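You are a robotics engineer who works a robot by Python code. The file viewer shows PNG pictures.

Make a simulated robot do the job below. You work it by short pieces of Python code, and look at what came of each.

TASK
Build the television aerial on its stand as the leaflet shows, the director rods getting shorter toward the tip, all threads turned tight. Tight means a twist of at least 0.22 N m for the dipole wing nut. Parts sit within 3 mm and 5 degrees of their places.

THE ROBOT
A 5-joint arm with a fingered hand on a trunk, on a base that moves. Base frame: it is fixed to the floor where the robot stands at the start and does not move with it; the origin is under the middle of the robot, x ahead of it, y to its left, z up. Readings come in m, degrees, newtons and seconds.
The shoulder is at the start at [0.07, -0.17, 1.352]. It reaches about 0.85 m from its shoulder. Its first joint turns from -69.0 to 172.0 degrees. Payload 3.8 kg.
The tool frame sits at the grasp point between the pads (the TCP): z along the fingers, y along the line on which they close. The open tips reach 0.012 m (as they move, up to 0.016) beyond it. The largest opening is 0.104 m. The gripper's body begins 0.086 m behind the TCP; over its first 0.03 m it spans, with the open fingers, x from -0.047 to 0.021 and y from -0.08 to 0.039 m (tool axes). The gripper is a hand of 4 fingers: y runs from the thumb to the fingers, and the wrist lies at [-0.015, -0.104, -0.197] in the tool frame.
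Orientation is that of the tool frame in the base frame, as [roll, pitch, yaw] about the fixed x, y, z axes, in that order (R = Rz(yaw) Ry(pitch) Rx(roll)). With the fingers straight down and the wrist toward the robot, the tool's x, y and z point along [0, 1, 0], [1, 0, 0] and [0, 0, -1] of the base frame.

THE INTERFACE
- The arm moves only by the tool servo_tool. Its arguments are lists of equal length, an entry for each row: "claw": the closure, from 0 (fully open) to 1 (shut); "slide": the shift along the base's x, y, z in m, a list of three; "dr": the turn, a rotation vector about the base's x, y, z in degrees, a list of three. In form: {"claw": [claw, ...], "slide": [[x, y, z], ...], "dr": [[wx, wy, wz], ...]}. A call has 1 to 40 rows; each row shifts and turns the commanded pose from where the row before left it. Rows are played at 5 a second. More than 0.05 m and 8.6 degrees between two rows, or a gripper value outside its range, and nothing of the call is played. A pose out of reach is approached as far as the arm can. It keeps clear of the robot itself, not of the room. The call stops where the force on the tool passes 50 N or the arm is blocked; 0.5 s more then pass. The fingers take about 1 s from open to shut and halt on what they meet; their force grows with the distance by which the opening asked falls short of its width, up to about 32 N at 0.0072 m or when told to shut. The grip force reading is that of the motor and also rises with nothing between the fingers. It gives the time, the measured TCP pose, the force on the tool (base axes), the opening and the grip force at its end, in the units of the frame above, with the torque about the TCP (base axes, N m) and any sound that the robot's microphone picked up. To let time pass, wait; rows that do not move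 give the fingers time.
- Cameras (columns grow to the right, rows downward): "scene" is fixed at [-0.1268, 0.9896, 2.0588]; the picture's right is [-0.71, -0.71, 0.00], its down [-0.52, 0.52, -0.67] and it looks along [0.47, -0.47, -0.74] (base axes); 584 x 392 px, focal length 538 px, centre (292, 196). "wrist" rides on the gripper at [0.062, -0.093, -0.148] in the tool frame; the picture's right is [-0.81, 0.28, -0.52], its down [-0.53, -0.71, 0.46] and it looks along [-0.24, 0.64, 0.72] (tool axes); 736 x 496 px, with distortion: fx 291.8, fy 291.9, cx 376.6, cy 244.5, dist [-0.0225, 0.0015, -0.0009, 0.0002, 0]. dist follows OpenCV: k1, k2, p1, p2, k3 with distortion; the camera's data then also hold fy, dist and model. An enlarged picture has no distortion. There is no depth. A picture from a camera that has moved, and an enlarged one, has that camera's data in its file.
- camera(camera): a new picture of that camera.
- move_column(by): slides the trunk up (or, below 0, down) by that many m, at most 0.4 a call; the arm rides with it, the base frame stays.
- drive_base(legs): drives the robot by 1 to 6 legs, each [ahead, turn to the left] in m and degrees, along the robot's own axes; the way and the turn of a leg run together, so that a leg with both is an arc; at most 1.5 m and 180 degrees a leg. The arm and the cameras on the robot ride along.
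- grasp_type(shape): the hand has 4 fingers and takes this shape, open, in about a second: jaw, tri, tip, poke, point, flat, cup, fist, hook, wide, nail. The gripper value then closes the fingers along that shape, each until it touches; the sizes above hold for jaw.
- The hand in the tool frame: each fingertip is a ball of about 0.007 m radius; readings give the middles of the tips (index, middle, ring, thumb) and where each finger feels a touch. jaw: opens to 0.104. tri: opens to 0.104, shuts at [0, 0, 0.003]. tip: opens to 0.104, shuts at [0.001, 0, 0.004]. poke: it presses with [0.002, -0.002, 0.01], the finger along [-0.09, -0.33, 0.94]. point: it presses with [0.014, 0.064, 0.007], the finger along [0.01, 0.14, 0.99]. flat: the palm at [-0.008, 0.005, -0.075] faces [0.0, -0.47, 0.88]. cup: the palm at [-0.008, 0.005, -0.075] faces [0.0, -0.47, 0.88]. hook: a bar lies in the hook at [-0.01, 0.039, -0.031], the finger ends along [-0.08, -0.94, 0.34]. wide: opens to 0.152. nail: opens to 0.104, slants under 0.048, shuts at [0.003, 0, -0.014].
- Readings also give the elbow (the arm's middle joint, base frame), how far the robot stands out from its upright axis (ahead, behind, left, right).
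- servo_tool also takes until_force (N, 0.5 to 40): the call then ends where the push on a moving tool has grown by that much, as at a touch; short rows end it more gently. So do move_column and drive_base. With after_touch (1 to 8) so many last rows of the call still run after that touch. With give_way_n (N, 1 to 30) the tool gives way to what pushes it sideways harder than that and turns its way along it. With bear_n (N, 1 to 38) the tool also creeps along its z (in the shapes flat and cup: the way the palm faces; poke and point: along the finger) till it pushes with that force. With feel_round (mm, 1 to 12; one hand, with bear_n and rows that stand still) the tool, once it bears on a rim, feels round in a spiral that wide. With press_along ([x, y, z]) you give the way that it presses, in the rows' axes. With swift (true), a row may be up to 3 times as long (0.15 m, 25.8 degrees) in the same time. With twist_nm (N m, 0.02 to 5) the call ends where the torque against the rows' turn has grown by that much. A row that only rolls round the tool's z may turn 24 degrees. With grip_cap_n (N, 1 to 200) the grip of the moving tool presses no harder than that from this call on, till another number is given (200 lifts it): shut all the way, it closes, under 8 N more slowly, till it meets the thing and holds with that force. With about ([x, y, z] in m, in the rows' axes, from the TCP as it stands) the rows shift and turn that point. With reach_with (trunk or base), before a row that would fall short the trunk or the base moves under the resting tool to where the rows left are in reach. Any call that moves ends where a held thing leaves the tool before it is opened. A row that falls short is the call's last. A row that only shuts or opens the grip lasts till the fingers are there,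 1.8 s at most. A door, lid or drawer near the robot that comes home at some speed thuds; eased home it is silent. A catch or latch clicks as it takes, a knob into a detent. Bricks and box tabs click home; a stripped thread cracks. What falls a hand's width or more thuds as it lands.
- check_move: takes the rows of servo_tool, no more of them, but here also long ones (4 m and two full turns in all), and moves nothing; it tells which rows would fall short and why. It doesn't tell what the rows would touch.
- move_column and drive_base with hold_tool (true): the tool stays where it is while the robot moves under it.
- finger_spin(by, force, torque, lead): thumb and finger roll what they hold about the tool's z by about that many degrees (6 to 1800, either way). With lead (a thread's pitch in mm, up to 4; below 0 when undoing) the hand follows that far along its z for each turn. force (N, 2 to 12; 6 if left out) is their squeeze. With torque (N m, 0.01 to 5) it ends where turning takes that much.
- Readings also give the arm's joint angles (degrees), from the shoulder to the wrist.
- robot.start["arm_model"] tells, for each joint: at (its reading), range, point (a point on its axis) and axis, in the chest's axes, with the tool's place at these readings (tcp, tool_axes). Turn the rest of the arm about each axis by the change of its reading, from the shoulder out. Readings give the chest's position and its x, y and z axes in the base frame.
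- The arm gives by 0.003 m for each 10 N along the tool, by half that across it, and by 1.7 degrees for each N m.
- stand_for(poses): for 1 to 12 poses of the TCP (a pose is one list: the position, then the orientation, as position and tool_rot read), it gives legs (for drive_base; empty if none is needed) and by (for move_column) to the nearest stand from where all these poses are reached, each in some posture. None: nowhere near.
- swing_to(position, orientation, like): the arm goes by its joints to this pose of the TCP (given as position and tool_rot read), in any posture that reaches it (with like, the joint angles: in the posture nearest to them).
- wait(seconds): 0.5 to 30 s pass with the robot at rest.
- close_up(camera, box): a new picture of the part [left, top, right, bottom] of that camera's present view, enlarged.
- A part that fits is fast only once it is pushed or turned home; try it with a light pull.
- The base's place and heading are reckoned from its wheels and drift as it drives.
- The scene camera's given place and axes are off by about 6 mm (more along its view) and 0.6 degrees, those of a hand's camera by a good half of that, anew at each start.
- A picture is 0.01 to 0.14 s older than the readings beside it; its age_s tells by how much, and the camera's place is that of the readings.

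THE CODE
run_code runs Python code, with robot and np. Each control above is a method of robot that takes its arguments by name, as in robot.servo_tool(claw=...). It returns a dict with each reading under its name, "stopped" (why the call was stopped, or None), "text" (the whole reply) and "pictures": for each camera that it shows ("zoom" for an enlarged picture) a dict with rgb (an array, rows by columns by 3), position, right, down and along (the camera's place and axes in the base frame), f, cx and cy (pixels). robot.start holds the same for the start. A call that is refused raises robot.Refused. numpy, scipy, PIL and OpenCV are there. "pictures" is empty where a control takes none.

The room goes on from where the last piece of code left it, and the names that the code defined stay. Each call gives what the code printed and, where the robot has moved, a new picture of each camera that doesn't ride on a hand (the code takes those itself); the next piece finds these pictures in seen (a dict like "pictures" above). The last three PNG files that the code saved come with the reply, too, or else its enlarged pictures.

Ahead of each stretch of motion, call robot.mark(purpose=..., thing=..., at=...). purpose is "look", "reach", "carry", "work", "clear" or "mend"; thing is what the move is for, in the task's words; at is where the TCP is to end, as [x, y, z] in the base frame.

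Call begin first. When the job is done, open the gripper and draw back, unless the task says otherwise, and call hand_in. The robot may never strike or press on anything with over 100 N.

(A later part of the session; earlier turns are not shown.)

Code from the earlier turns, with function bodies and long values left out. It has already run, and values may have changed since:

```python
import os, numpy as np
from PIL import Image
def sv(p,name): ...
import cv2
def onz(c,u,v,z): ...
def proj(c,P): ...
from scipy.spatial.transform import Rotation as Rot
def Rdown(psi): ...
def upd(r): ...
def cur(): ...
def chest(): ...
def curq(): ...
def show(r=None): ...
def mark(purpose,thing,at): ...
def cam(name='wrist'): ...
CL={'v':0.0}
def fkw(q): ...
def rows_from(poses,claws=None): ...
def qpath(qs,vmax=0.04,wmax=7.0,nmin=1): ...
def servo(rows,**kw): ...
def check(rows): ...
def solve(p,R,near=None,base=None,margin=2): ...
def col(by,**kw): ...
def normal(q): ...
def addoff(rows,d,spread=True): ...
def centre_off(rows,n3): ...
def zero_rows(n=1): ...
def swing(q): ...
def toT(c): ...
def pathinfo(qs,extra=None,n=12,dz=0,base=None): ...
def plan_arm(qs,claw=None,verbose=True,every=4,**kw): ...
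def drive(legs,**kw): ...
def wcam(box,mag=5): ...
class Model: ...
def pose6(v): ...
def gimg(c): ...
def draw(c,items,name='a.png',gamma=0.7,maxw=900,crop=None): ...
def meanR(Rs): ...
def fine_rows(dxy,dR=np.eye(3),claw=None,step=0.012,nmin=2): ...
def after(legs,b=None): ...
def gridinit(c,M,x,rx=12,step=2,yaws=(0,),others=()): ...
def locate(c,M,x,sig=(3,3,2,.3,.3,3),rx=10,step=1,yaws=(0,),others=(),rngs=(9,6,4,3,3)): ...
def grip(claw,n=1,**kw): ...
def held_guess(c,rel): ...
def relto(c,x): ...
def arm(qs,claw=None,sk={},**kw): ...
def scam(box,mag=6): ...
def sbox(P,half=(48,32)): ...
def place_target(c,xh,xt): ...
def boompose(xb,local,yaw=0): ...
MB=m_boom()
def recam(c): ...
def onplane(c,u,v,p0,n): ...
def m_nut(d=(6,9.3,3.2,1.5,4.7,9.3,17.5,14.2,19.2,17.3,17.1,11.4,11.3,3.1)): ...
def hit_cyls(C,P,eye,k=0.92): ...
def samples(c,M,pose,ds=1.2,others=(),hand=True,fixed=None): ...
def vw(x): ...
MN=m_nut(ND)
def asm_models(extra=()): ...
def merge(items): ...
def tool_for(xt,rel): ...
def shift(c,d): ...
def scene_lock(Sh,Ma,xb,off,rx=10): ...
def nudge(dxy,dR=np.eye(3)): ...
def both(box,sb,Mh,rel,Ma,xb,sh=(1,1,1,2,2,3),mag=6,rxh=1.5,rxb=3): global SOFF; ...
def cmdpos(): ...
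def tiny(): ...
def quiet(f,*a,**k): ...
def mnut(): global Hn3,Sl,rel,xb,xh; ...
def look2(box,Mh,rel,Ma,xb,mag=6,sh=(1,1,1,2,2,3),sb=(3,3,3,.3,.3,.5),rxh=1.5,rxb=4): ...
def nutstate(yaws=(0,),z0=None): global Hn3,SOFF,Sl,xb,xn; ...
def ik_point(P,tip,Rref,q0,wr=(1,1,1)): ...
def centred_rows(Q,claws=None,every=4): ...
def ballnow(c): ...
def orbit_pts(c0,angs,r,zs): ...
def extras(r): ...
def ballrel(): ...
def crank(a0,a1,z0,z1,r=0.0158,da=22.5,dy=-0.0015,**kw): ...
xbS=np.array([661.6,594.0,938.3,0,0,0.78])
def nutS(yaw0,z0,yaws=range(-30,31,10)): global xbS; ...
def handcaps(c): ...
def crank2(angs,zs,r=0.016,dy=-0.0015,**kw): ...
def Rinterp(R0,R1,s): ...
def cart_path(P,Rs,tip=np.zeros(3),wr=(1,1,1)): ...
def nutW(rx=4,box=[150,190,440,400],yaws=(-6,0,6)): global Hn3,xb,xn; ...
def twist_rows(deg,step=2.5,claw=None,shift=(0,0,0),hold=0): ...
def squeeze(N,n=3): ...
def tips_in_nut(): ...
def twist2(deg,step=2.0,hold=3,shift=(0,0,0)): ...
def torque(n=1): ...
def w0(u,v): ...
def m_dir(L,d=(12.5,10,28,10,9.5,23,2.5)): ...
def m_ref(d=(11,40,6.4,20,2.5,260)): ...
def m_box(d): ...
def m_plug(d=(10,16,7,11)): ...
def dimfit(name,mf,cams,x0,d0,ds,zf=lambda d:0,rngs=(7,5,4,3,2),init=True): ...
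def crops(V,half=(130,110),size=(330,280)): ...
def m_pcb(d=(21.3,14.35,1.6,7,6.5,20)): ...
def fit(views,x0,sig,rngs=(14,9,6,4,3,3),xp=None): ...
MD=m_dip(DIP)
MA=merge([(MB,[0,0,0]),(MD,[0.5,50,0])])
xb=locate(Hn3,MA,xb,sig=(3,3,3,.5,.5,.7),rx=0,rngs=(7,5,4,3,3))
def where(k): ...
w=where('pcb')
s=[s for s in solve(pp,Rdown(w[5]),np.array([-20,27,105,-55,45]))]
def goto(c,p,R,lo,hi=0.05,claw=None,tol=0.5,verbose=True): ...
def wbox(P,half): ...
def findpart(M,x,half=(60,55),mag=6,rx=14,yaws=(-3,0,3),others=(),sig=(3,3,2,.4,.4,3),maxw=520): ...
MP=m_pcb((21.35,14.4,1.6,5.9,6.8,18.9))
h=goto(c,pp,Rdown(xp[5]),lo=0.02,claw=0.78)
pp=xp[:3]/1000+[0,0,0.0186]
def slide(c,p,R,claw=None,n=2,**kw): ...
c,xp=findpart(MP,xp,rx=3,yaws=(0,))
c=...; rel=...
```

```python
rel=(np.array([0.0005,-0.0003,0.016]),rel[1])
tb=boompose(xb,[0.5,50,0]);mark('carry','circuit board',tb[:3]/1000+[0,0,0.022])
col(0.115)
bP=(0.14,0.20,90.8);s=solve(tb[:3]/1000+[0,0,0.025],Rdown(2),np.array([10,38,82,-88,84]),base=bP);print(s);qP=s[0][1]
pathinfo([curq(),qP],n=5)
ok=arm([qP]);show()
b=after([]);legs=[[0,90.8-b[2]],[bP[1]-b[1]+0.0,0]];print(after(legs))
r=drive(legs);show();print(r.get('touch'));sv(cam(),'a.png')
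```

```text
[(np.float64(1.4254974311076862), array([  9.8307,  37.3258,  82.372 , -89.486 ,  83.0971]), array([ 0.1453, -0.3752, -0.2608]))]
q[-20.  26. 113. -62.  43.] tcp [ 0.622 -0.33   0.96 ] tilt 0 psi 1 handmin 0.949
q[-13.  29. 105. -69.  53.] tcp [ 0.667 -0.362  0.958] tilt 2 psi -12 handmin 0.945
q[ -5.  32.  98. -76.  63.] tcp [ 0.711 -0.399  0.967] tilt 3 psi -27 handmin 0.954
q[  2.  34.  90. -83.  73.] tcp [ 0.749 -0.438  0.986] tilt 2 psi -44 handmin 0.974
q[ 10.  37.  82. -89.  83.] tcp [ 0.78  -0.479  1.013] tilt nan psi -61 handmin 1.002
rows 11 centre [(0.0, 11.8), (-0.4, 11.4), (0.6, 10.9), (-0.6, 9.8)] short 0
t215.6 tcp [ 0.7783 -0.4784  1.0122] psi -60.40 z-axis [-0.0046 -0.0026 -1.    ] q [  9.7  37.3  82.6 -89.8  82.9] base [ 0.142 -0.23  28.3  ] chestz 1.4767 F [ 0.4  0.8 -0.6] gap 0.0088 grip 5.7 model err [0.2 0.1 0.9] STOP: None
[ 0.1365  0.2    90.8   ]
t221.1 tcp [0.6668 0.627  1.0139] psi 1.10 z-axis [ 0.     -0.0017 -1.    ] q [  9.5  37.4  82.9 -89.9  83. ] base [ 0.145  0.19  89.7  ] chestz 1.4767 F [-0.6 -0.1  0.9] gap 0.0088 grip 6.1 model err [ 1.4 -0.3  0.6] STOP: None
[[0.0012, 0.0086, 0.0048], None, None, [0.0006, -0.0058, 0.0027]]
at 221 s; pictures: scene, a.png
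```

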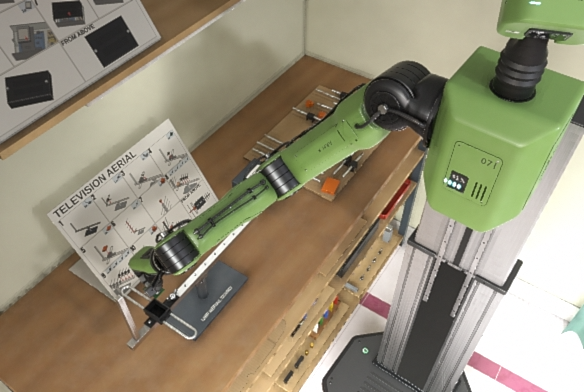

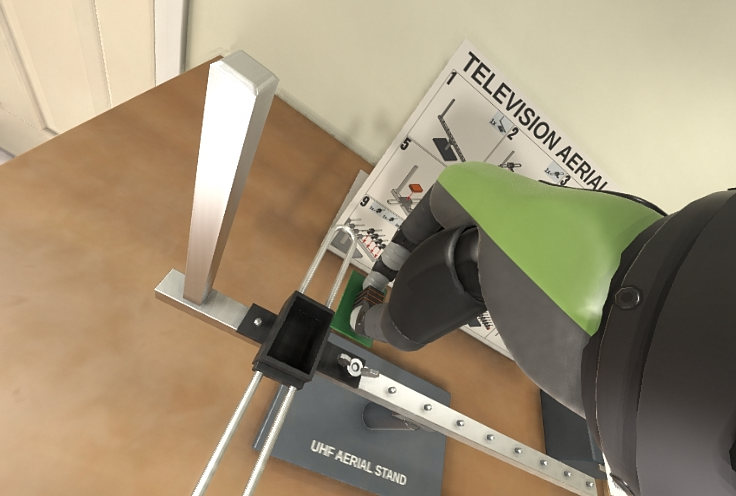

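```python
def lookat(box,Mh,rel,Ma,xb,mag=5,sh=(1,1,.7,2,2,3),rxb=4,rxh=1.5,yaws=(0,),maxw=640,crop=None):
    c=wcam(box,mag)
    xh=locate(c,Mh,held_guess(c,rel),sig=sh,rx=rxh,step=0.5,rngs=(7,5,4,3,3))
    xb=locate(c,Ma,xb,sig=(3,3,3,.3,.3,.7),rx=rxb,step=1.0 if rxb<10 else 1.5,yaws=yaws,others=[(Mh,pose6(xh))],rngs=(12,9,7,5,4,3,3))
    draw(c,[(Ma,pose6(xb),[(Mh,pose6(xh))]),(Mh,pose6(xh),())],maxw=maxw,crop=crop);return c,xh,xb
c,xh,xb=lookat([150,230,440,440],MP,rel,MA,xb,rxb=16,yaws=(-1,0,1));rel=relto(c,xh);print(rel[0]*1000)
xn=locate(c,MN,np.r_[xb[:2],xb[2]+4.8,0,0,-90],sig=(.3,.3,1,1,1,6),rx=0.1,yaws=range(-30,31,5),rngs=(7,5,4,3));print('nut',xn-xb);NUTYAW=xn[5]-xb[5]
def m_floor(z):
    M=Model();M.rect((-22.1,22.1),(-15.15,15.15),z)
    for x,y in (((-25,-22.1),(-18,18)),((22.1,25),(-18,18)),((-25,25),(-18,-15.15)),((-25,25),(15.15,18))): M.box(x,y,(0,26),edges=False)
    return M
for z0 in (3,5,7): print(fit(lambda x:[(c,m_floor(x[0]),pose6(boompose(xb,[0.5,50,0])),[(MP,pose6(xh))])],[z0],[3],rngs=(8,5,3)))
```

```text
fit [670.04 628.82 997.73  -0.2    0.92   1.74] sd [0.31 0.15 0.49 0.69 0.45 0.29] n 139 inl 0.86 med 0.46px
fit [651.51 598.34 936.53   0.08   0.09   2.09] sd [0.04 0.03 0.13 0.05 0.07 0.02] n 1270 inl 0.87 med 0.35px
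[ 1.198   0.5268 15.6719]
fit [651.44 598.37 941.12  -0.39  -0.31 -88.57] sd [0.18 0.22 0.53 0.62 0.54 0.54] n 103 inl 0.93 med 0.41px
nut [ -0.0657   0.0292   4.5902  -0.4694  -0.391  -90.655 ]
(array([5.261]), array([0.1912]), 'n 56 inl 1.00 med 0.35px')
(array([5.2764]), array([0.1924]), 'n 56 inl 1.00 med 0.32px')
(array([5.2871]), array([0.1929]), 'n 56 inl 1.00 med 0.32px')
at 221 s; pictures: a.png
```

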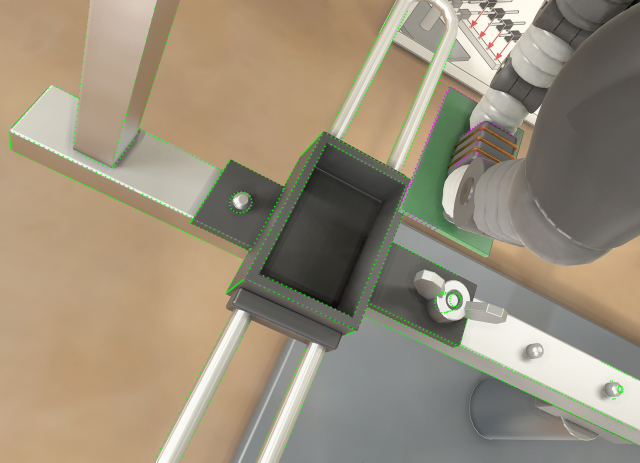

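```python
MA=merge([(MB,[0,0,0]),(MD,[0.5,50,0])])
xt=boompose(xb,[0.5,50,29.5]);pt,Rt=place_target(c,xh,xt)
h=goto(c,pt,Rt,lo=0.003,hi=0.08);col(-h);robot.wait(seconds=0.5);show()
c,xh,xb=lookat([200,215,440,420],MP,rel,MA,xb);print(relto(c,xh)[0]*1000)
xt=boompose(xb,[0.5,50,29.5]);print('err',(xt-xh).round(2))
```

```text
goto d [-20.1  19.4 -31.6] rot [ 0.26 -0.97  0.35] dz 80.1 pre 0.0 resid 0.00 q [  15.   39.   93. -104.   80.] every row is in reach
t224.5 tcp [0.6472 0.6477 0.982 ] psi 1.20 z-axis [ 0.0192  0.0004 -0.9998] q [  14.6   38.8   92.9 -103.3   79.7] base [ 0.145  0.19  89.7  ] chestz 1.3649 F [-0.4  0.8 -0.2] gap 0.0088 grip 6.6 model err [ 0.2 -1.1 -0.5] STOP: None
fit [650.14 650.37 965.33  -0.93   0.14   1.47] sd [0.32 0.16 0.48 0.58 0.44 0.32] n 132 inl 0.63 med 0.87px
fit [650.98 599.05 936.58   0.02  -0.13   2.17] sd [0.12 0.03 0.18 0.06 0.12 0.05] n 710 inl 0.91 med 0.51px
[ 1.568   0.3684 15.3699]
err [-0.63 -1.35  0.77  0.93 -0.14  0.7 ]
at 225 s; pictures: scene, a.png
```

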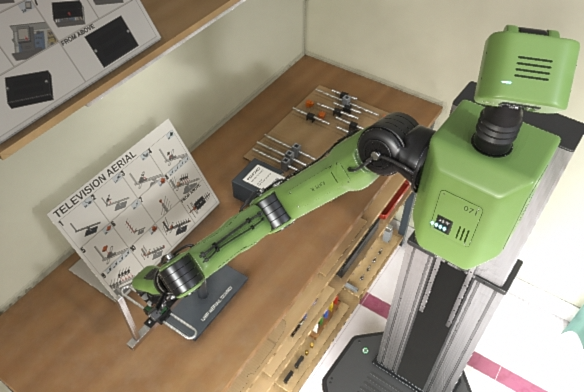

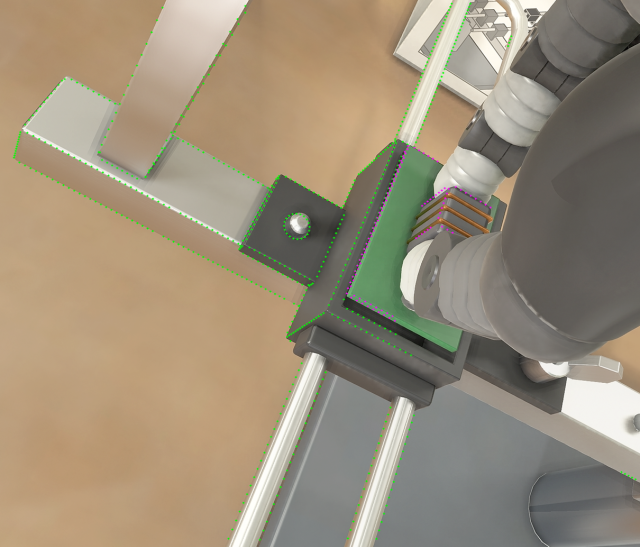

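```python
def rest(): return upd(robot.wait(seconds=0.5))
xh2=held_guess(c,rel);xm=(xh+xh2)/2;xm[3:5]=0;xt[2]=xm[2]
pt,Rt=place_target(c,xm,xt);slide(c,pt,Rt)
c,xh,xb=lookat([200,215,440,420],MP,rel,MA,xb)
xt=boompose(xb,[0.5,50,29.5]);e=xt-(xh+held_guess(c,rel))/2;print('err',e.round(2))
if np.abs(e[:2]).max()<0.7:
    r=col(e[2]/1000-0.0255,until_force=2.5);rest();show();extras(r)
    c,xh,xb=lookat([200,215,440,420],MP,rel,MA,xb,rxh=0);print('tool above boom',c['tool'][0][2]*1000-xb[2],'pcb',(xh-boompose(xb,[0.5,50,0])).round(1))
```

```text
slide [-0.7 -1.2  0. ] rot [-0.03  0.11  0.46] lean [-0.11 -0.26 -0.01] every row is in reach
fit [649.97 648.91 966.38  -0.75  -1.32   2.24] sd [0.32 0.16 0.46 0.62 0.45 0.34] n 132 inl 0.60 med 1.01px
fit [651.42 597.94 937.84   0.04  -0.44   2.26] sd [0.12 0.03 0.18 0.06 0.11 0.05] n 715 inl 0.92 med 0.49px
err [-0.26 -0.76  1.25  0.46  0.77 -0.11]
at 226 s; pictures: scene, a.png
```

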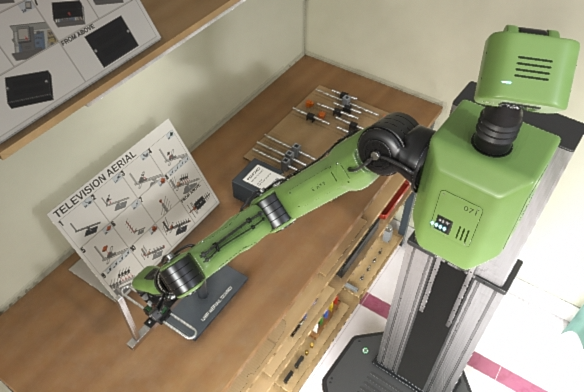

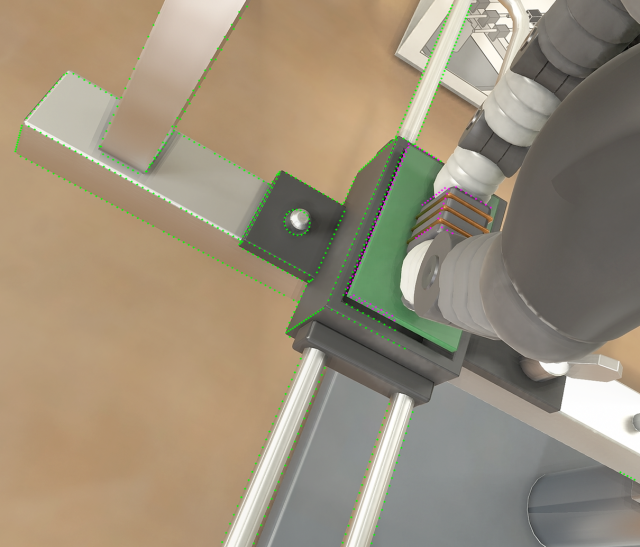

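```python
p,R=c['tool'];Rm=meanR([R,cur()[1],fkw(curq())[1]]);Rk=Rot.from_rotvec(np.r_[Rot.from_matrix(Rm@R.T).as_rotvec()[:2],0]).as_matrix()@R
def shove(d,rot=(0,0,0),n=2,**kw):
    p0,R0=fkw(curq());w=np.radians(rot);d=np.array(d,float)/1000
    Q=cart_path([p0+d*(k+1)/n for k in range(n)],[Rot.from_rotvec(w*(k+1)/n).as_matrix()@R0 for k in range(n)],wr=(1,1,3))
    rows=rows_from([fkw(x) for x in Q]);r=servo(rows,**kw)
    if 'out of reach' in r['text'] or r['stopped']: print('SHORT/STOP',r['stopped'])
    return r
shove([-0.3,-0.9,0])
c,xh,xb=lookat([200,215,440,420],MP,rel,MA,xb)
xt=boompose(xb,[0.5,50,29.5]);e=xt-(xh+held_guess(c,rel))/2;print('err',e.round(2))
if np.abs(e[:2]).max()<0.7:
    r=col(e[2]/1000-0.0255,until_force=2.5);rest();show();extras(r)
    c,xh,xb=lookat([200,215,440,420],MP,rel,MA,xb,rxh=0);print('tool above boom',c['tool'][0][2]*1000-xb[2],'pcb',(xh-boompose(xb,[0.5,50,0])).round(1))
```

```text
fit [649.14 648.55 965.46  -1.09  -0.98   2.23] sd [0.32 0.17 0.46 0.67 0.45 0.37] n 132 inl 0.55 med 1.14px
fit [650.8  599.19 936.39   0.05  -0.33   2.3 ] sd [0.12 0.03 0.18 0.06 0.12 0.05] n 733 inl 0.89 med 0.44px
err [-0.03  0.79  0.7   0.64  0.57 -0.04]
at 226 s; pictures: scene, a.png
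```

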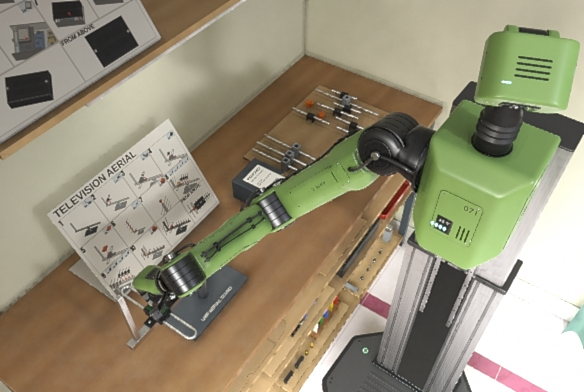

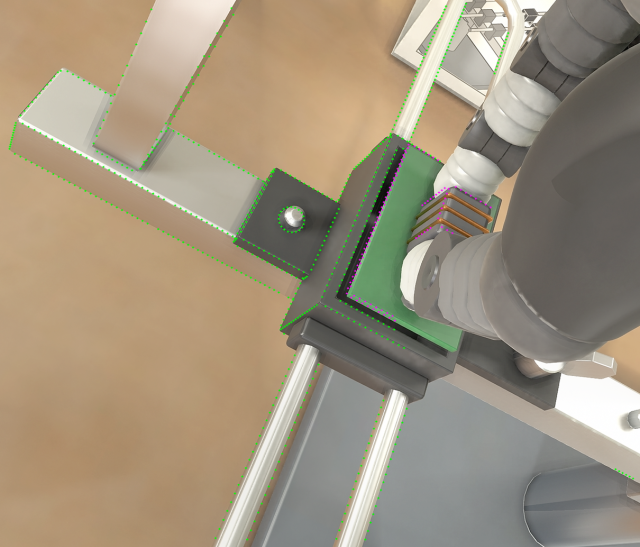

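```python
def hold(rows,n=2):
    for k in range(n):
        rows['claw'].append(rows['claw'][-1]);rows['slide'].append([0.,0.,0.]);rows['dr'].append([0.,0.,0.])
    return rows
def shove(d,rot=(0,0,0),n=1,nh=3,**kw):
    p0,R0=fkw(curq());w=np.radians(rot);d=np.array(d,float)/1000
    Q=cart_path([p0+d*(k+1)/n for k in range(n)],[Rot.from_rotvec(w*(k+1)/n).as_matrix()@R0 for k in range(n)],wr=(1,1,3))
    rows=hold(rows_from([fkw(x) for x in Q]),nh);r=servo(rows,**kw)
    if 'out of reach' in r['text'] or r['stopped']: print('SHORT/STOP',r['stopped'])
    return r
shove([0,0.7,0])
c,xh,xb=lookat([200,215,440,420],MP,rel,MA,xb)
xt=boompose(xb,[0.5,50,29.5]);e=xt-(xh+held_guess(c,rel))/2;print('err',e.round(2))
if np.abs(e[:2]).max()<0.7:
    r=col(e[2]/1000-0.0255,until_force=2.5);show();extras(r);rest()
    c,xh,xb=lookat([200,215,440,420],MP,rel,MA,xb,rxh=0);print('tool above boom',c['tool'][0][2]*1000-xb[2],'pcb',(xh-boompose(xb,[0.5,50,0])).round(1))
```

```text
fit [649.21 648.86 967.4   -0.99  -0.67   2.07] sd [0.32 0.16 0.47 0.61 0.44 0.36] n 132 inl 0.58 med 1.06px
fit [651.2  598.49 937.78   0.01  -0.41   2.2 ] sd [0.12 0.03 0.18 0.06 0.11 0.05] n 724 inl 0.89 med 0.50px
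err [ 0.29 -0.2   0.08  0.59  0.44 -0.03]
t229.3 tcp [0.6464 0.6478 0.9633] psi 1.80 z-axis [ 0.021  -0.0011 -0.9998] q [  14.4   38.9   93.2 -103.3   79.3] base [ 0.145  0.19  89.7  ] chestz 1.3471 F [ 0.5 -0.8  0.8] gap 0.0082 grip 6.4 model err [ 1.2 -1.1  0.7] STOP: the force on the tool changed by as much as was asked; the commanded pose is now the measured one
['ft_torque: [0.02, 0.04, 0.01]', 'touch: [[0.0005, 0.0092, 0.0039], -, -, [0.0001, -0.008, 0.0029]]']
fit [650.26 647.49 946.9   -1.46   0.54   4.29] sd [0.38 0.25 0.53 0.81 0.53 0.64] n 61 inl 0.77 med 0.52px
fit [650.98 597.39 935.6   -0.01  -0.47   2.2 ] sd [0.14 0.03 0.2  0.08 0.15 0.06] n 639 inl 0.86 med 0.68px
tool above boom 26.779596506562143 pcb [ 0.7  0.1 11.3 -1.5  0.5  2.1]
at 230 s; pictures: scene, a.png
```

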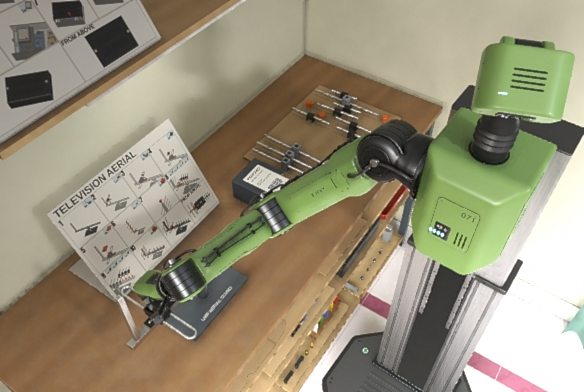

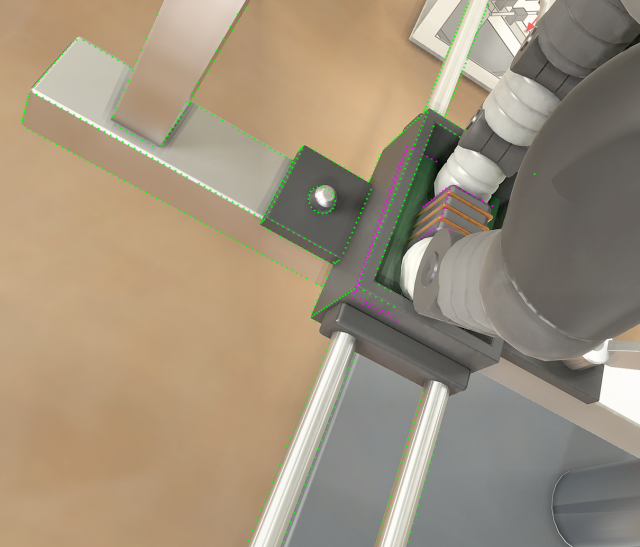

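```python
r=col(-0.006,until_force=4);show();extras(r)
mark('clear','circuit board',tb[:3]/1000+[0,0,0.09])
rows=zero_rows(4);rows['claw']=[0.9,0.86,0.84,0.84];r=servo(rows);show();extras(r)
r=col(0.085);show();extras(r)
c=wcam([180,260,400,450],5);xb=locate(c,MA,xb,sig=(3,3,3,.3,.3,.7),rx=4,step=1,rngs=(12,9,7,5,4,3,3))
xp=locate(c,MP,boompose(xb,[0.5,50,5.2]),sig=(1,1,2,3,3,3),rx=1,step=.5,others=[(m_floor(5),pose6(boompose(xb,[0.5,50,0])))],rngs=(6,4,3));print((xp-boompose(xb,[0.5,50,0])).round(1))
u=proj(c,xp[:3]/1000);draw(c,[(MP,pose6(xp),[(m_floor(5),pose6(boompose(xb,[0.5,50,0])))])],crop=(u[0]-230,u[1]-260,u[0]+290,u[1]+220),gamma=0.55);
```

```text
t230.9 tcp [0.6467 0.6476 0.9628] psi 1.70 z-axis [ 0.0228 -0.0028 -0.9997] q [  14.5   39.    93.4 -103.6   79.3] base [ 0.145  0.19  89.7  ] chestz 1.3446 F [0.8 0.4 1.3] gap 0.0082 grip 6.1 model err [ 0.6 -1.   0.8] STOP: the force on the tool changed by as much as was asked; the commanded pose is now the measured one
['ft_torque: [-0.03, 0.02, 0.0]', 'touch: [[0.0007, 0.0109, 0.0033], -, -, [-0.0001, -0.0098, 0.0017]]']
t232.4 tcp [0.6466 0.6476 0.9636] psi 1.80 z-axis [ 0.0228 -0.0028 -0.9997] q [  14.5   39.    93.5 -103.6   79.2] base [ 0.145  0.19  89.7  ] chestz 1.3447 F [0.3 0.6 3. ] gap 0.0154 grip 0.0 model err [ 0.4 -1.   0.6] STOP: None
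['ft_torque: [-0.02, -0.02, -0.02]', 'touch: [[0.0015, 0.019, 0.0021], -, -, [0.0, -0.0167, 0.0021]]']
t233.9 tcp [0.648  0.6467 1.0462] psi 1.80 z-axis [ 0.021  -0.0011 -0.9998] q [  14.3   38.8   93.1 -103.1   79.4] base [ 0.145  0.19  89.7  ] chestz 1.4312 F [ 0.5  0.8 -0.3] gap 0.0173 grip 0.0 model err [-1.4 -0.2  0.2] STOP: None
['ft_torque: [0.02, 0.02, 0.01]']
fit [652.08 599.72 936.91   0.05  -0.08   2.2 ] sd [0.07 0.04 0.17 0.06 0.09 0.03] n 1105 inl 0.90 med 0.45px
fit [651.57 649.09 942.13  -0.44  -0.42   0.66] sd [0.57 0.37 1.24 0.6  0.64 0.86] n 92 inl 0.89 med 0.64px
[ 0.9 -0.6  5.2 -0.4 -0.4 -1.5]
at 234 s; pictures: scene, a.png
```

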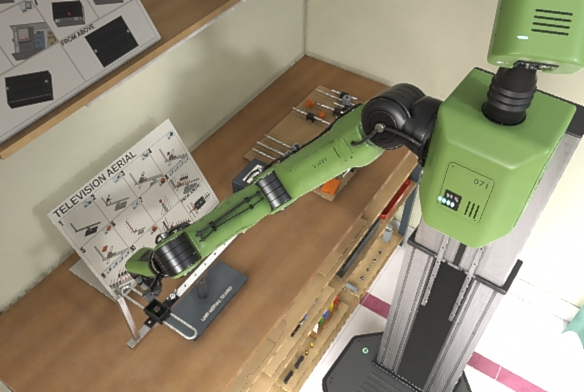

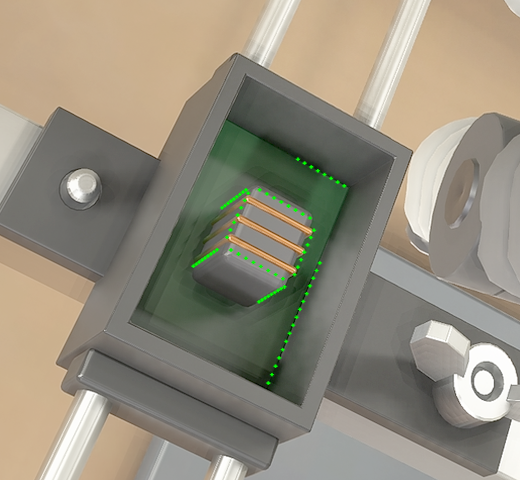

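```python
w=where('lid');ML=m_box((27.6,20.7,11.8));print(w)
Rl=Rdown(w[5]-90);pl=w[:3]/1000+[0,0,0.0135]-Rl[:,0]*0.006
b=after([])
for th in (15,20,25,30,35):
    print(th,[(round(h,3),q.round(0)) for h,q,E in solve(pl,Rl,base=(b[0],b[1],th),margin=5)])
qL=solve(pl,Rl,np.array([-53,90,110,-20,100]),base=(b[0],b[1],22))[0][1]
pathinfo([curq(),[-20,58,102,-55,85],qL],n=7)
```

```text
[602.5085  -9.2661 829.5      0.       0.     103.651 ]
15 [(np.float64(1.206), array([-53., 115., 131., -42., 116.]))]
20 [(np.float64(1.238), array([-54., 100., 129., -43., 106.]))]
25 [(np.float64(1.275), array([-53.,  85., 124., -41.,  94.]))]
30 [(np.float64(1.325), array([-50.,  68., 117., -37.,  81.]))]
35 [(np.float64(1.402), array([-44.,  50., 102., -29.,  66.]))]
q[  14.   39.   93. -103.   79.] tcp [0.647 0.647 1.046] tilt 1 psi 2 handmin 1.034
q[  3.  45.  96. -88.  81.] tcp [0.684 0.634 1.032] tilt 10 psi 11 handmin 1.014
q[ -8.  51.  99. -72.  83.] tcp [0.697 0.626 1.024] tilt 15 psi 24 handmin 1.002
q[-19.  57. 102. -56.  85.] tcp [0.683 0.617 1.014] tilt 17 psi 39 handmin 0.990
q[-31.  69. 110. -51.  90.] tcp [0.653 0.605 1.034] tilt 17 psi 53 handmin 1.011
q[-42.  82. 119. -47.  96.] tcp [0.59  0.584 1.036] tilt 11 psi 68 handmin 1.017
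q[-54.  94. 127. -42. 101.] tcp [0.507 0.535 1.023] tilt nan psi 81 handmin 1.012
at 234 s; pictures: none, as the robot has not moved
```

```python
mark('reach','box lid',pl)
qL=solve(pl,Rl,np.array([-53,90,110,-20,100]),base=(b[0],b[1],25))[0][1]
ok=arm([[-20,59,102,-55,85],qL],claw=0.48);show()
drive([[0,25-b[2]]]);col(0.895-cur()[0][2]);rest();show()
c,xl=findpart(ML,w,half=(95,85),mag=5,rx=16,sig=(3,3,.8,.3,.3,3))
```

```text
rows 15 centre [(-0.2, 8.6), (-0.6, 9.4), (0.0, 11.8), (-0.4, 4.3), (-0.9, 3.0)] short 0
["out of reach, approached as far as the arm can: row 14 (row 14: the arm can't take that pose from this posture; short by 0.011 m and 2.0 degrees)"] None
t237.2 tcp [0.5538 0.5371 1.0003] psi 73.95 z-axis [ 0.0313  0.0708 -0.997 ] q [-47.7  79.  120.3 -41.3  90.4] base [ 0.145  0.19  89.7  ] chestz 1.4312 F [-0.1 -0.2  0.5] gap 0.0498 grip 0.0 model err [ 0.6  0.2 -0.4] STOP: None
t242.6 tcp [ 0.6352 -0.0357  0.8947] psi 8.84 z-axis [ 0.074   0.0009 -0.9973] q [-47.9  79.5 120.1 -40.9  91. ] base [ 0.148  0.19  24.7  ] chestz 1.3266 F [-0.5 -0.   0.2] gap 0.0498 grip 0.1 model err [ 0.3 -0.3  0.7] STOP: None
fit [597.56 -14.13 829.95  -0.38  -0.32 103.33] sd [0.09 0.06 0.23 0.22 0.25 0.11] n 249 inl 0.86 med 0.64px
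at 243 s; pictures: scene, a.png
```

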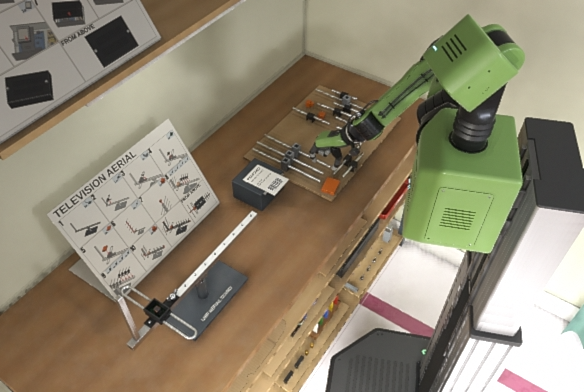

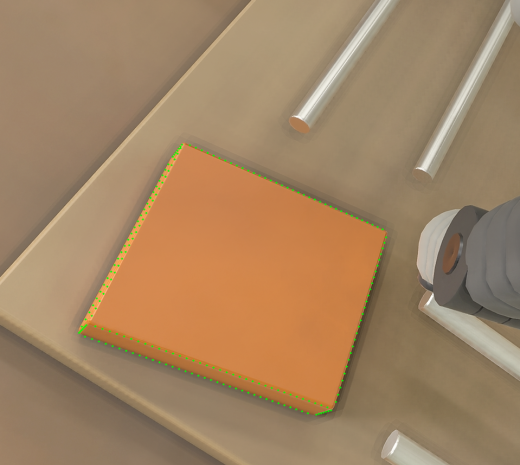

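```python
def arm(qs,claw=None,sk={},**kw):
    for vm in (0.035,0.03,0.04):
        k=dict(vmax=vm,wmax=7.5);k.update(kw)
        rows,ns,Q=plan_arm(qs,claw=claw,verbose=False,every=3,**k)
        if ns==0: break
    else: raise Exception('short: '+check(rows))
    r=servo(rows,**sk)
    if r['stopped']: raise Exception(r['stopped'])
    if 'out of reach' in r['text']:
        print('fell short at',curq(),'- finishing by joints')
        if np.abs(curq()-qs[-1]).max()<25: swing(np.array(qs[-1],float))
        else: raise Exception('far short')
    return True
k=c['rgb'].shape[1]/520;Pl,Rl_=pose6(xl)
for n,uv in (('R1',(300,124)),('R2',(424,172))): print(n,(Rl_.T@(onz(c,uv[0]*k,uv[1]*k,0.8495)-Pl)*1000).round(1))
```

```text
R1 [  5.4 -33.5  19.3]
R2 [-29.8 -35.9  19.5]
at 243 s; pictures: none, as the robot has not moved
```

```python
def settle(n=2): return servo(zero_rows(n))
Rl=Rdown(xl[5]-90);pl=xl[:3]/1000+[0,0,0.0132]-Rl[:,0]*0.0095
h=goto(c,pl,Rl,lo=0.03,hi=0.08,claw=0.53);col(-h+0.022);rest();show()
c,xl=findpart(ML,xl,half=(95,85),mag=5,rx=4,yaws=(0,),sig=(3,3,.8,.3,.3,3));rel=relto(c,xl);print('in tool',(rel[0]*1000).round(1))
pl=xl[:3]/1000+[0,0,0.0132]-Rl[:,0]*0.0095;e=(pl-c['tool'][0])*1000;print(e)
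if np.abs(e[:2]).max()<1.6:
    r=col(e[2]/1000,until_force=2.5);show();extras(r)
    r=grip(1.0,n=3,grip_cap_n=10);show();print(r['fingertips'],r.get('touch'))
    c,xh=findpart(ML,xl,half=(95,85),mag=5,rx=3,yaws=(0,),sig=(2,2,1,3,3,5));rel=relto(c,xh);print('in tool',(rel[0]*1000).round(1))
```

```text
goto d [-38.6  11.7 -52.6] rot [-0.34  4.28  4.44] dz -10.1 pre 0.0 resid 0.00 q [-52.  81. 123. -40.  90.] every row is in reach
t245.3 tcp [ 0.5978 -0.0245  0.8642] psi 13.20 z-axis [ 0.0004 -0.0017 -1.    ] q [-52.4  80.9 123.3 -40.3  90. ] base [ 0.148  0.19  24.7  ] chestz 1.3058 F [-0.1 -0.3  0. ] gap 0.049 grip 0.1 model err [-0.2  0.7  0.3] STOP: None
fit [598.28 -12.79 828.98  -0.09  -0.55 103.47] sd [0.23 0.07 0.41 0.26 0.24 0.17] n 180 inl 0.87 med 0.53px
in tool [ 9.6  0.9 35.7]
[  0.9089   0.3289 -22.491 ]
t247.4 tcp [ 0.5959 -0.0249  0.8421] psi 13.40 z-axis [ 0.  0. -1.] q [-52.4  80.6 123.3 -40.3  89.6] base [ 0.148  0.19  24.7  ] chestz 1.2837 F [-0.7  0.2 -0.2] gap 0.049 grip 0.0 model err [ 1.3 -0.2 -0.5] STOP: None
['ft_torque: [0.04, -0.01, 0.02]']
t249.1 tcp [ 0.5961 -0.0248  0.8421] psi 13.40 z-axis [ 0.  0. -1.] q [-52.4  80.5 123.3 -40.3  89.6] base [ 0.148  0.19  24.7  ] chestz 1.2837 F [-0.1 -0.6  0.3] gap 0.0385 grip 9.8 model err [ 0.9 -0.3 -0.7] STOP: None
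[[0.0014, 0.0249, 0.0039], [-0.0093, -0.0039, -0.0562], [-0.0254, -0.0063, -0.0629], [0.0001, -0.0264, 0.0031]] [[0.0009, 0.0209, 0.0044], None, None, [0.0002, -0.0209, 0.0036]]
fit [596.54 -13.88 827.45  -0.73  -1.33 103.3 ] sd [0.43 0.08 0.62 0.45 0.4  0.2 ] n 165 inl 0.85 med 0.64px
in tool [ 9.8 -0.  13.4]
at 249 s; pictures: scene, a.png
```

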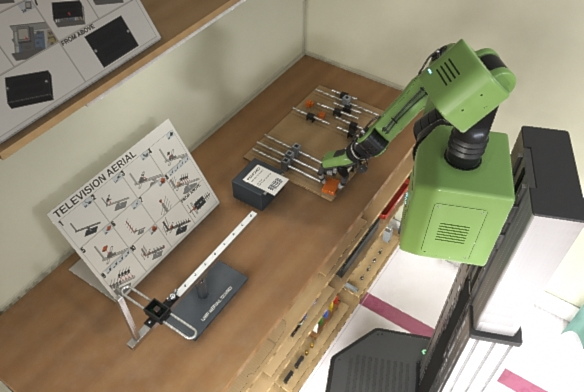

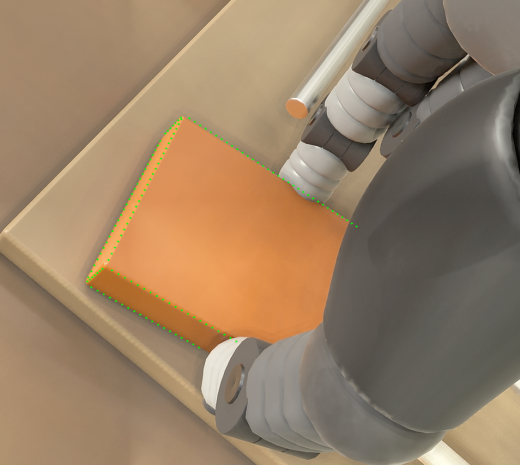

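```python
tb=boompose(xb,[0.5,50,18]);mark('carry','box lid',tb[:3]/1000+[0.01,0,0.013])
r=col(0.14);print(r.get('touch'))
drive([[0,90.5-after([])[2]]]);show()
pt,Rt=tool_for(tb+[0,-8,0,0,0,180-0],rel) if False else tool_for(np.r_[tb[:3]+[0,-6,0],0,0,tb[5]+180],rel)
print(pt,np.degrees(np.arctan2(Rt[1,1],Rt[0,1])));s=solve(pt,Rdown(92),curq());print(s)
pathinfo([curq(),s[0][1]],n=4)
ok=arm([s[0][1]]);settle();show()
c,xh,xb=lookat([200,190,440,480],ML,rel,MA,xb,rxb=16,yaws=(-1,0,1),sh=(1,1,.7,4,4,3));rel=relto(c,xh);print(rel[0]*1000)
```

```text
[[0.001, 0.021, 0.004], None, None, [0.0004, -0.0211, 0.0023]]
t254.4 tcp [0.5218 0.5164 0.9819] psi 79.50 z-axis [ 0.0011 -0.0038 -1.    ] q [-52.6  81.2 123.4 -40.3  90.3] base [ 0.146  0.191 91.1  ] chestz 1.4236 F [ 0.1  1.4 -0.5] gap 0.0383 grip 9.7 model err [-0.6 -0.4  0.4] STOP: None
[0.6601 0.6442 0.9686] 92.12328383893474
[(np.float64(1.3489024548145165), array([-52.7932, 106.1002,  86.8441,   3.8477, 105.2355]), array([ 0.1628, -0.4955,  0.0334]))]
q[-53.  81. 123. -40.  90.] tcp [0.521 0.516 0.982] tilt 0 psi 80 handmin 0.971
q[-53.  90. 111. -26.  95.] tcp [0.572 0.556 0.984] tilt 0 psi 84 handmin 0.972
q[-53.  98.  99. -11. 100.] tcp [0.62  0.599 1.004] tilt 1 psi 88 handmin 0.992
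q[-53. 106.  87.   4. 105.] tcp [0.66  0.644 1.043] tilt nan psi 92 handmin 1.032
t257.3 tcp [0.6623 0.6435 1.0439] psi 92.20 z-axis [ 0.0017  0.0001 -1.    ] q [-52.8 106.1  86.7   4.1 105.2] base [ 0.146  0.191 91.1  ] chestz 1.4225 F [ 0.1 -0.5 -0.6] gap 0.0366 grip 10.3 model err [-1.4 -0.8 -1.7] STOP: None
fit [ 652.21  645.43 1028.     -0.71    0.38 -178.65] sd [0.11 0.35 0.5  0.43 0.37 0.2 ] n 165 inl 0.89 med 0.58px
fit [648.01 596.59 937.16  -0.09   0.17   2.  ] sd [0.05 0.08 0.26 0.16 0.06 0.03] n 871 inl 0.89 med 0.48px
[ 9.8717 -0.0052 14.0982]
at 257 s; pictures: scene, a.png
```

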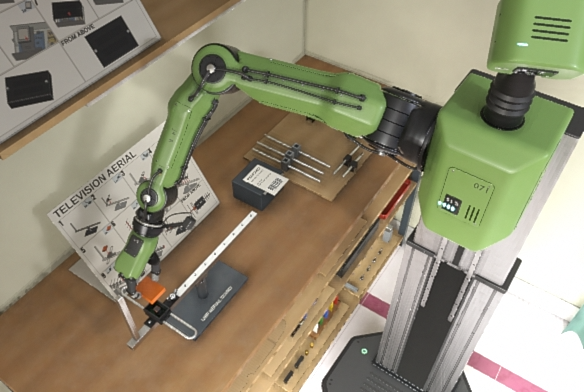

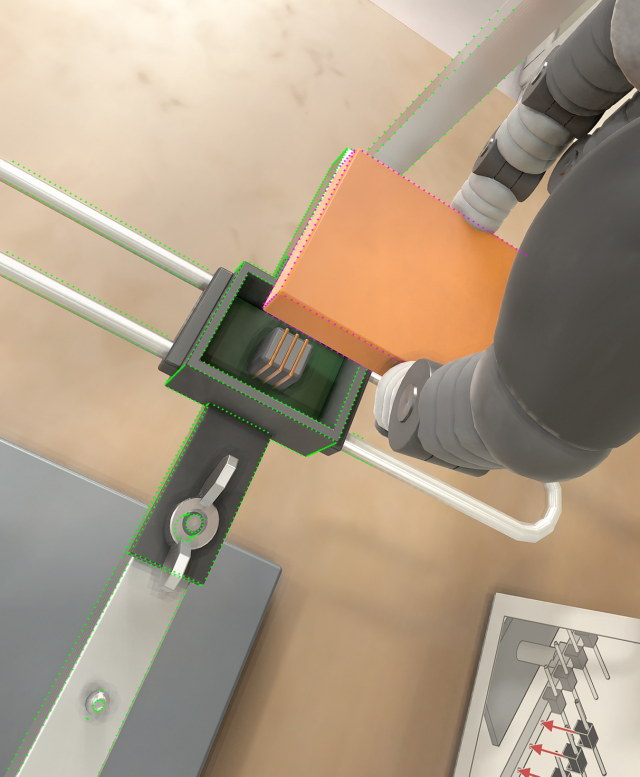

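```python
def yawnear(x,ref,period=180): x=np.array(x,float);x[5]=ref+(x[5]-ref+period/2)%period-period/2;return x
def hover(c,xh,xt,lo=0.002,hi=0.1):
    pt,Rt=place_target(c,xh,xt);h=goto(c,pt,Rt,lo=lo,hi=hi)
    if abs(h)>0.001: col(-h)
    settle()
def trim(e,tol=0.3,tolr=0.5):
    """remove the measured error e (target - held) by a small arm move"""
    rot=np.where(np.abs(e[3:6])>tolr,e[3:6],0)
    if np.abs(e[:2]).max()>tol or np.any(rot): 
        dR=Rot.from_rotvec(np.radians(rot)).as_matrix();p,R=cur();lever=-R@rel[0]*1000
        d=np.r_[e[:2],0]+dR@lever-lever
        rows,dz,q=fine_rows(d[:2]/1000,dR,nmin=1)
        if abs(dz)<0.0015: servo(hold(rows,3))
        else: shove(d,rot)
        return True
    return False
def perr(xt,xh):
    Pt,Rt=pose6(xt);Ph,Rh=pose6(xh);return np.r_[(Pt-Ph)*1000,Rot.from_matrix(Rt@Rh.T).as_rotvec(degrees=True)]
xt=yawnear(boompose(xb,[0.5,50,29.5]),xh[5]);hover(c,xh,xt)
LB=[220,190,440,440]
c,xh,xb=lookat(LB,ML,rel,MA,xb,sh=(1,1,.5,2,2,3));print(relto(c,xh)[0]*1000)
xt=yawnear(boompose(xb,[0.5,50,29.5]),xh[5]);e=perr(xt,xh);print('err',e.round(2))
Sl,SOFF=scene_lock(scam([110,270,207,335]),MA,xb,xb[:3]-xbS[:3],rx=4)
x,sd,info=fit(lambda x:[(c,ML,pose6(x),()),(Sl,ML,pose6(x),())],xh,(1,1,1,2,2,3),rngs=(4,3,2));print('joint err',perr(xt,x).round(2),info)
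```

```text
goto d [ -5.3   1.5 -61.5] rot [-0.76  0.38  0.64] dz 0.7 pre 0.0 resid 0.00 q [-53. 107.  87.   5. 106.] every row is in reach
fit [ 649.04  646.45  967.9     0.53    0.57 -178.31] sd [0.07 0.25 0.38 0.37 0.31 0.15] n 164 inl 0.94 med 0.22px
fit [649.17 596.22 937.58  -0.24   0.28   2.13] sd [0.07 0.09 0.33 0.15 0.1  0.04] n 520 inl 0.86 med 0.46px
[ 9.739  -0.0582 13.9465]
err [-1.09 -0.12 -1.03  0.51  0.59  0.43]
scene lock [-1.1  -0.34  0.    0.    0.   -1.22] n 963 inl 0.91 med 0.48px
joint err [-1.01  0.36 -1.88  0.89  0.62  0.45] n 371 inl 0.86 med 0.49px
at 260 s; pictures: scene, a.png
```

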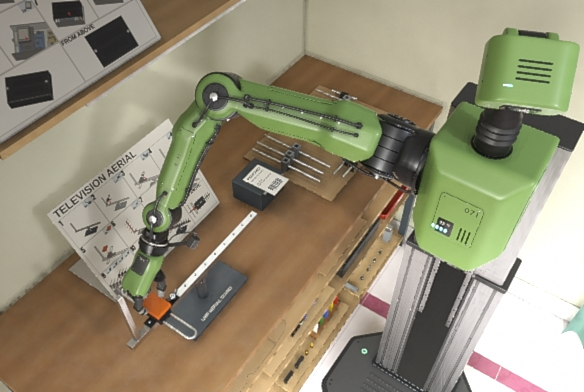

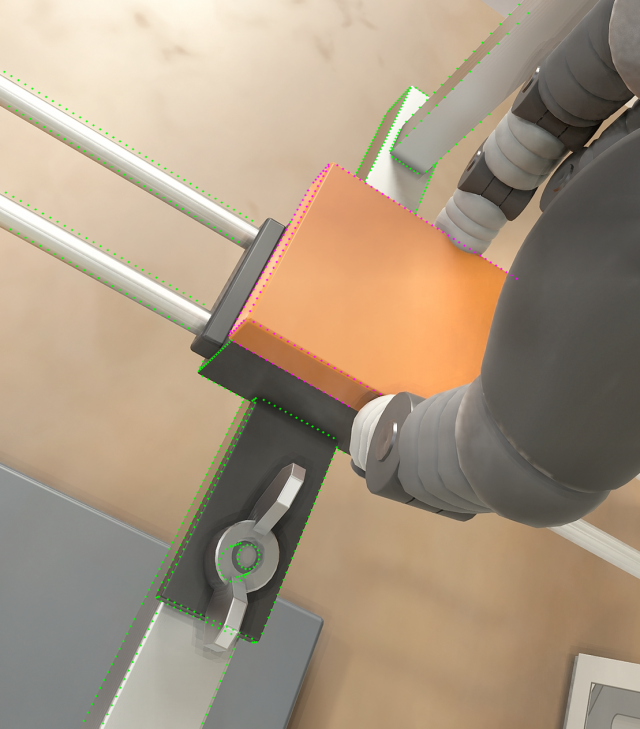

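```python
e=np.array([-1.05,0.1,0,0,0,0.45]);trim(e,tolr=0.4)
c,xh,xb=lookat(LB,ML,rel,MA,xb,sh=(1,1,.5,2,2,3));xt=yawnear(boompose(xb,[0.5,50,29.5]),xh[5]);e=perr(xt,xh);print('err',e.round(2))
if np.abs(e[:2]).max()<0.6:
    r=col(e[2]/1000-0.016,until_force=5);show();extras(r);settle()
    c,xh,xb=lookat(LB,ML,rel,MA,xb,sh=(1,1,2,4,4,3));print('lid rel',perr(xh,yawnear(boompose(xb,[0.5,50,0]),xh[5])).round(2),relto(c,xh)[0]*1000)
```

```text
fit [ 647.83  646.2   968.26   -0.61    0.26 -177.8 ] sd [0.07 0.26 0.38 0.37 0.33 0.15] n 164 inl 0.98 med 0.43px
fit [649.61 595.14 938.5   -0.28   0.18   2.07] sd [0.08 0.1  0.35 0.15 0.1  0.04] n 508 inl 0.84 med 0.49px
err [ 0.56 -0.93 -0.51 -0.62  0.23 -0.13]
at 261 s; pictures: scene, a.png
```

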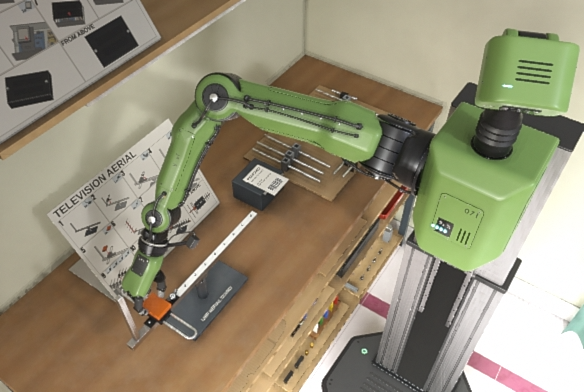

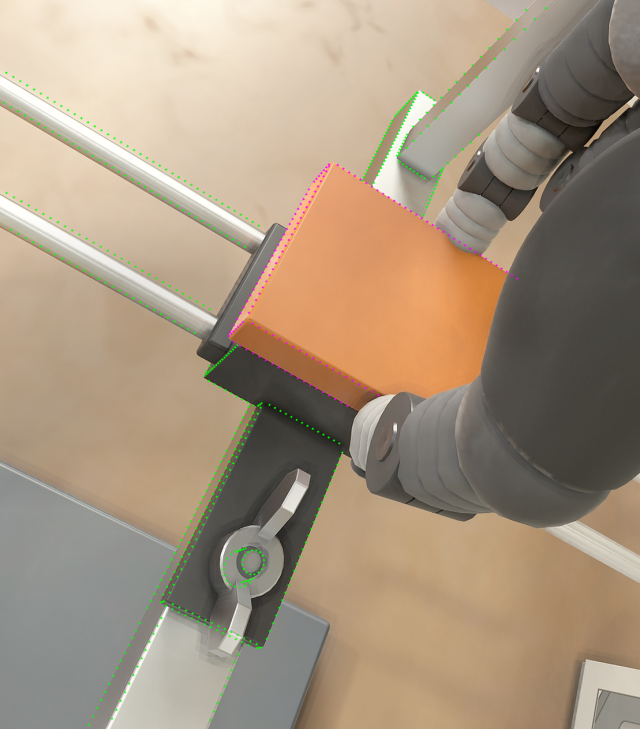

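```python
def joint(c,xh,Mh,Ma,xb,sb,sh=(1,1,1,2,2,3)):
    """refine held part and assembly together from the hand camera and the scene camera"""
    Sx=scam(sb);Sl,_=quiet(scene_lock,Sx,Ma,xb,xb[:3]-xbS[:3],rx=3)
    oa=[(Mh,pose6(xh))];oh=[(Ma,pose6(xb))]
    x,sd,info=fit(lambda x:[(c,Mh,pose6(x),oh),(Sl,Mh,pose6(x),oh)],xh,sh,rngs=(4,3,2));return x,Sl,info
x,Sl,info=joint(c,xh,ML,MA,xb,[110,270,207,335]);e=perr(xt,x);print(e.round(2),info)
if np.abs(e[:2]).max()>0.7:
    trim(np.r_[e[:2]*0.8,0,0,0,0])
    c,xh,xb=lookat(LB,ML,rel,MA,xb,sh=(1,1,.5,2,2,3));xt=yawnear(boompose(xb,[0.5,50,29.5]),xh[5]);x,Sl,info=joint(c,xh,ML,MA,xb,[110,270,207,335]);e=perr(xt,x);print(e.round(2),info)
if np.abs(e[:2]).max()<=0.7:
    r=col(e[2]/1000-0.016,until_force=5);show();extras(r);settle()
    c,xh,xb=lookat(LB,ML,rel,MA,xb,sh=(1,1,2,4,4,3));print('lid rel',perr(xh,yawnear(boompose(xb,[0.5,50,0]),xh[5])).round(2),relto(c,xh)[0]*1000)
```

```text
[ 0.65 -0.09 -1.79  0.    0.43 -0.12] n 344 inl 0.93 med 0.49px
t262.4 tcp [0.6555 0.6466 0.9701] psi 93.01 z-axis [-0.0151 -0.0113 -0.9998] q [-53.  107.3  86.4   5.7 106.1] base [ 0.146  0.191 91.1  ] chestz 1.3468 F [0.7 0.5 1.4] gap 0.0371 grip 9.4 model err [ 0.1 -0.4  0.1] STOP: the force on the tool changed by as much as was asked; the commanded pose is now the measured one
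['ft_torque: [0.03, -0.01, -0.01]', 'touch: [[0.0011, 0.0212, 0.0041], -, -, [0.0, -0.0216, 0.0032]]']
fit [ 647.38  646.24  956.92    0.4     0.33 -177.93] sd [0.08 0.35 0.54 0.42 0.31 0.15] n 163 inl 0.97 med 0.21px
fit [649.24 595.31 938.12  -0.18   0.23   2.08] sd [0.08 0.1  0.35 0.14 0.1  0.04] n 492 inl 0.89 med 0.44px
lid rel [-0.54  0.94 18.97 -0.39 -0.34 -0.01] [ 9.8599 -0.1988 13.1465]
at 263 s; pictures: scene, a.png
```

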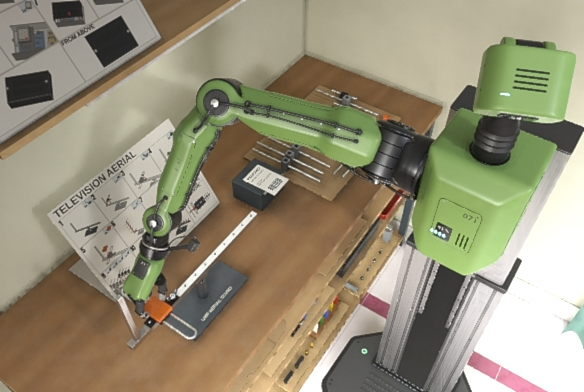

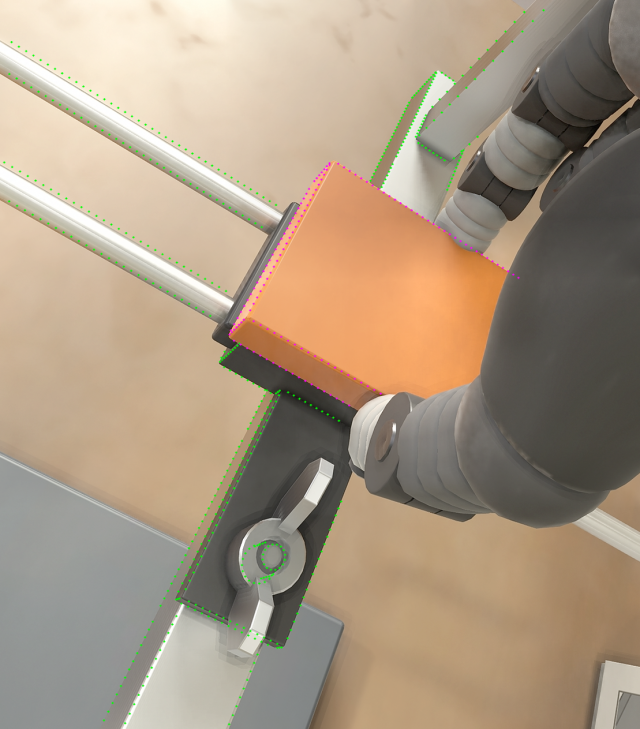

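```python
mark('work','box lid',tb[:3]/1000+[0.01,0,0.012])
def extras(r): 
    std=('clock','position','tool_rot','contact_force','finger_gap','gripper_force','shape','fingertips','joint angles','elbow','trunk travel','robot x','stands out','chest ','stopped')
    print([l for l in r['text'].split('\n') if l and not l.startswith(std)])
grip(1.0,grip_cap_n=18)
r=col(-0.007,until_force=14);show();extras(r);r=settle();show();extras(r)
c,xh,xb=lookat(LB,ML,rel,MA,xb,sh=(1,1,2,4,4,3));x,Sl,info=joint(c,xh,ML,MA,xb,[110,270,207,335]);print('lid rel',perr(x,yawnear(boompose(xb,[0.5,50,0]),xh[5])).round(2),relto(c,x)[0]*1000)
u=proj(Sl,x[:3]/1000).astype(int);Image.fromarray(cv2.resize((255*(Sl['rgb'][u[1]-90:u[1]+70,u[0]-110:u[0]+110]/255.)**0.6).astype(np.uint8),None,fx=3,fy=3,interpolation=cv2.INTER_CUBIC)).save('a.png')
```

```text
t264.4 tcp [0.6554 0.6467 0.967 ] psi 93.00 z-axis [-0.0119 -0.0059 -0.9999] q [-52.9 107.5  86.1   5.8 106.3] base [ 0.146  0.191 91.1  ] chestz 1.3404 F [ 2.  -3.8 15.6] gap 0.0353 grip 17.8 model err [0.3 1.2 0.2] STOP: None
['ft_torque: [-0.01, -0.01, -0.01]', 'touch: [[0.0011, 0.0194, 0.0046], -, -, [0.0005, -0.0218, 0.0028]]', 'heard: snap']
t264.9 tcp [0.6553 0.6469 0.967 ] psi 93.00 z-axis [-0.0119 -0.0059 -0.9999] q [-52.9 107.5  86.1   5.8 106.3] base [ 0.146  0.191 91.1  ] chestz 1.3405 F [ 0.9 -3.6 15.7] gap 0.0353 grip 17.9 model err [0.4 1.2 0.3] STOP: None
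['mean force: [1.0, -2.94, 14.7]', 'ft_torque: [-0.02, 0.01, -0.01]', 'touch: [[0.001, 0.0201, 0.004], -, -, [0.0, -0.0221, 0.0031]]', "joints allow a turn about the tool's z of: [0.0, 0.0]"]
fit [ 647.23  649.35  953.27   -0.81    0.05 -177.75] sd [0.12 0.77 1.07 0.71 0.33 0.18] n 145 inl 0.95 med 0.26px
fit [648.77 595.96 937.62  -0.18   0.27   2.07] sd [0.06 0.09 0.23 0.11 0.1  0.03] n 526 inl 0.86 med 0.46px
lid rel [-0.26  3.34 15.86  0.74  0.03  0.17] [ 9.2396  1.3678 13.424 ]
at 265 s; pictures: scene, a.png
```

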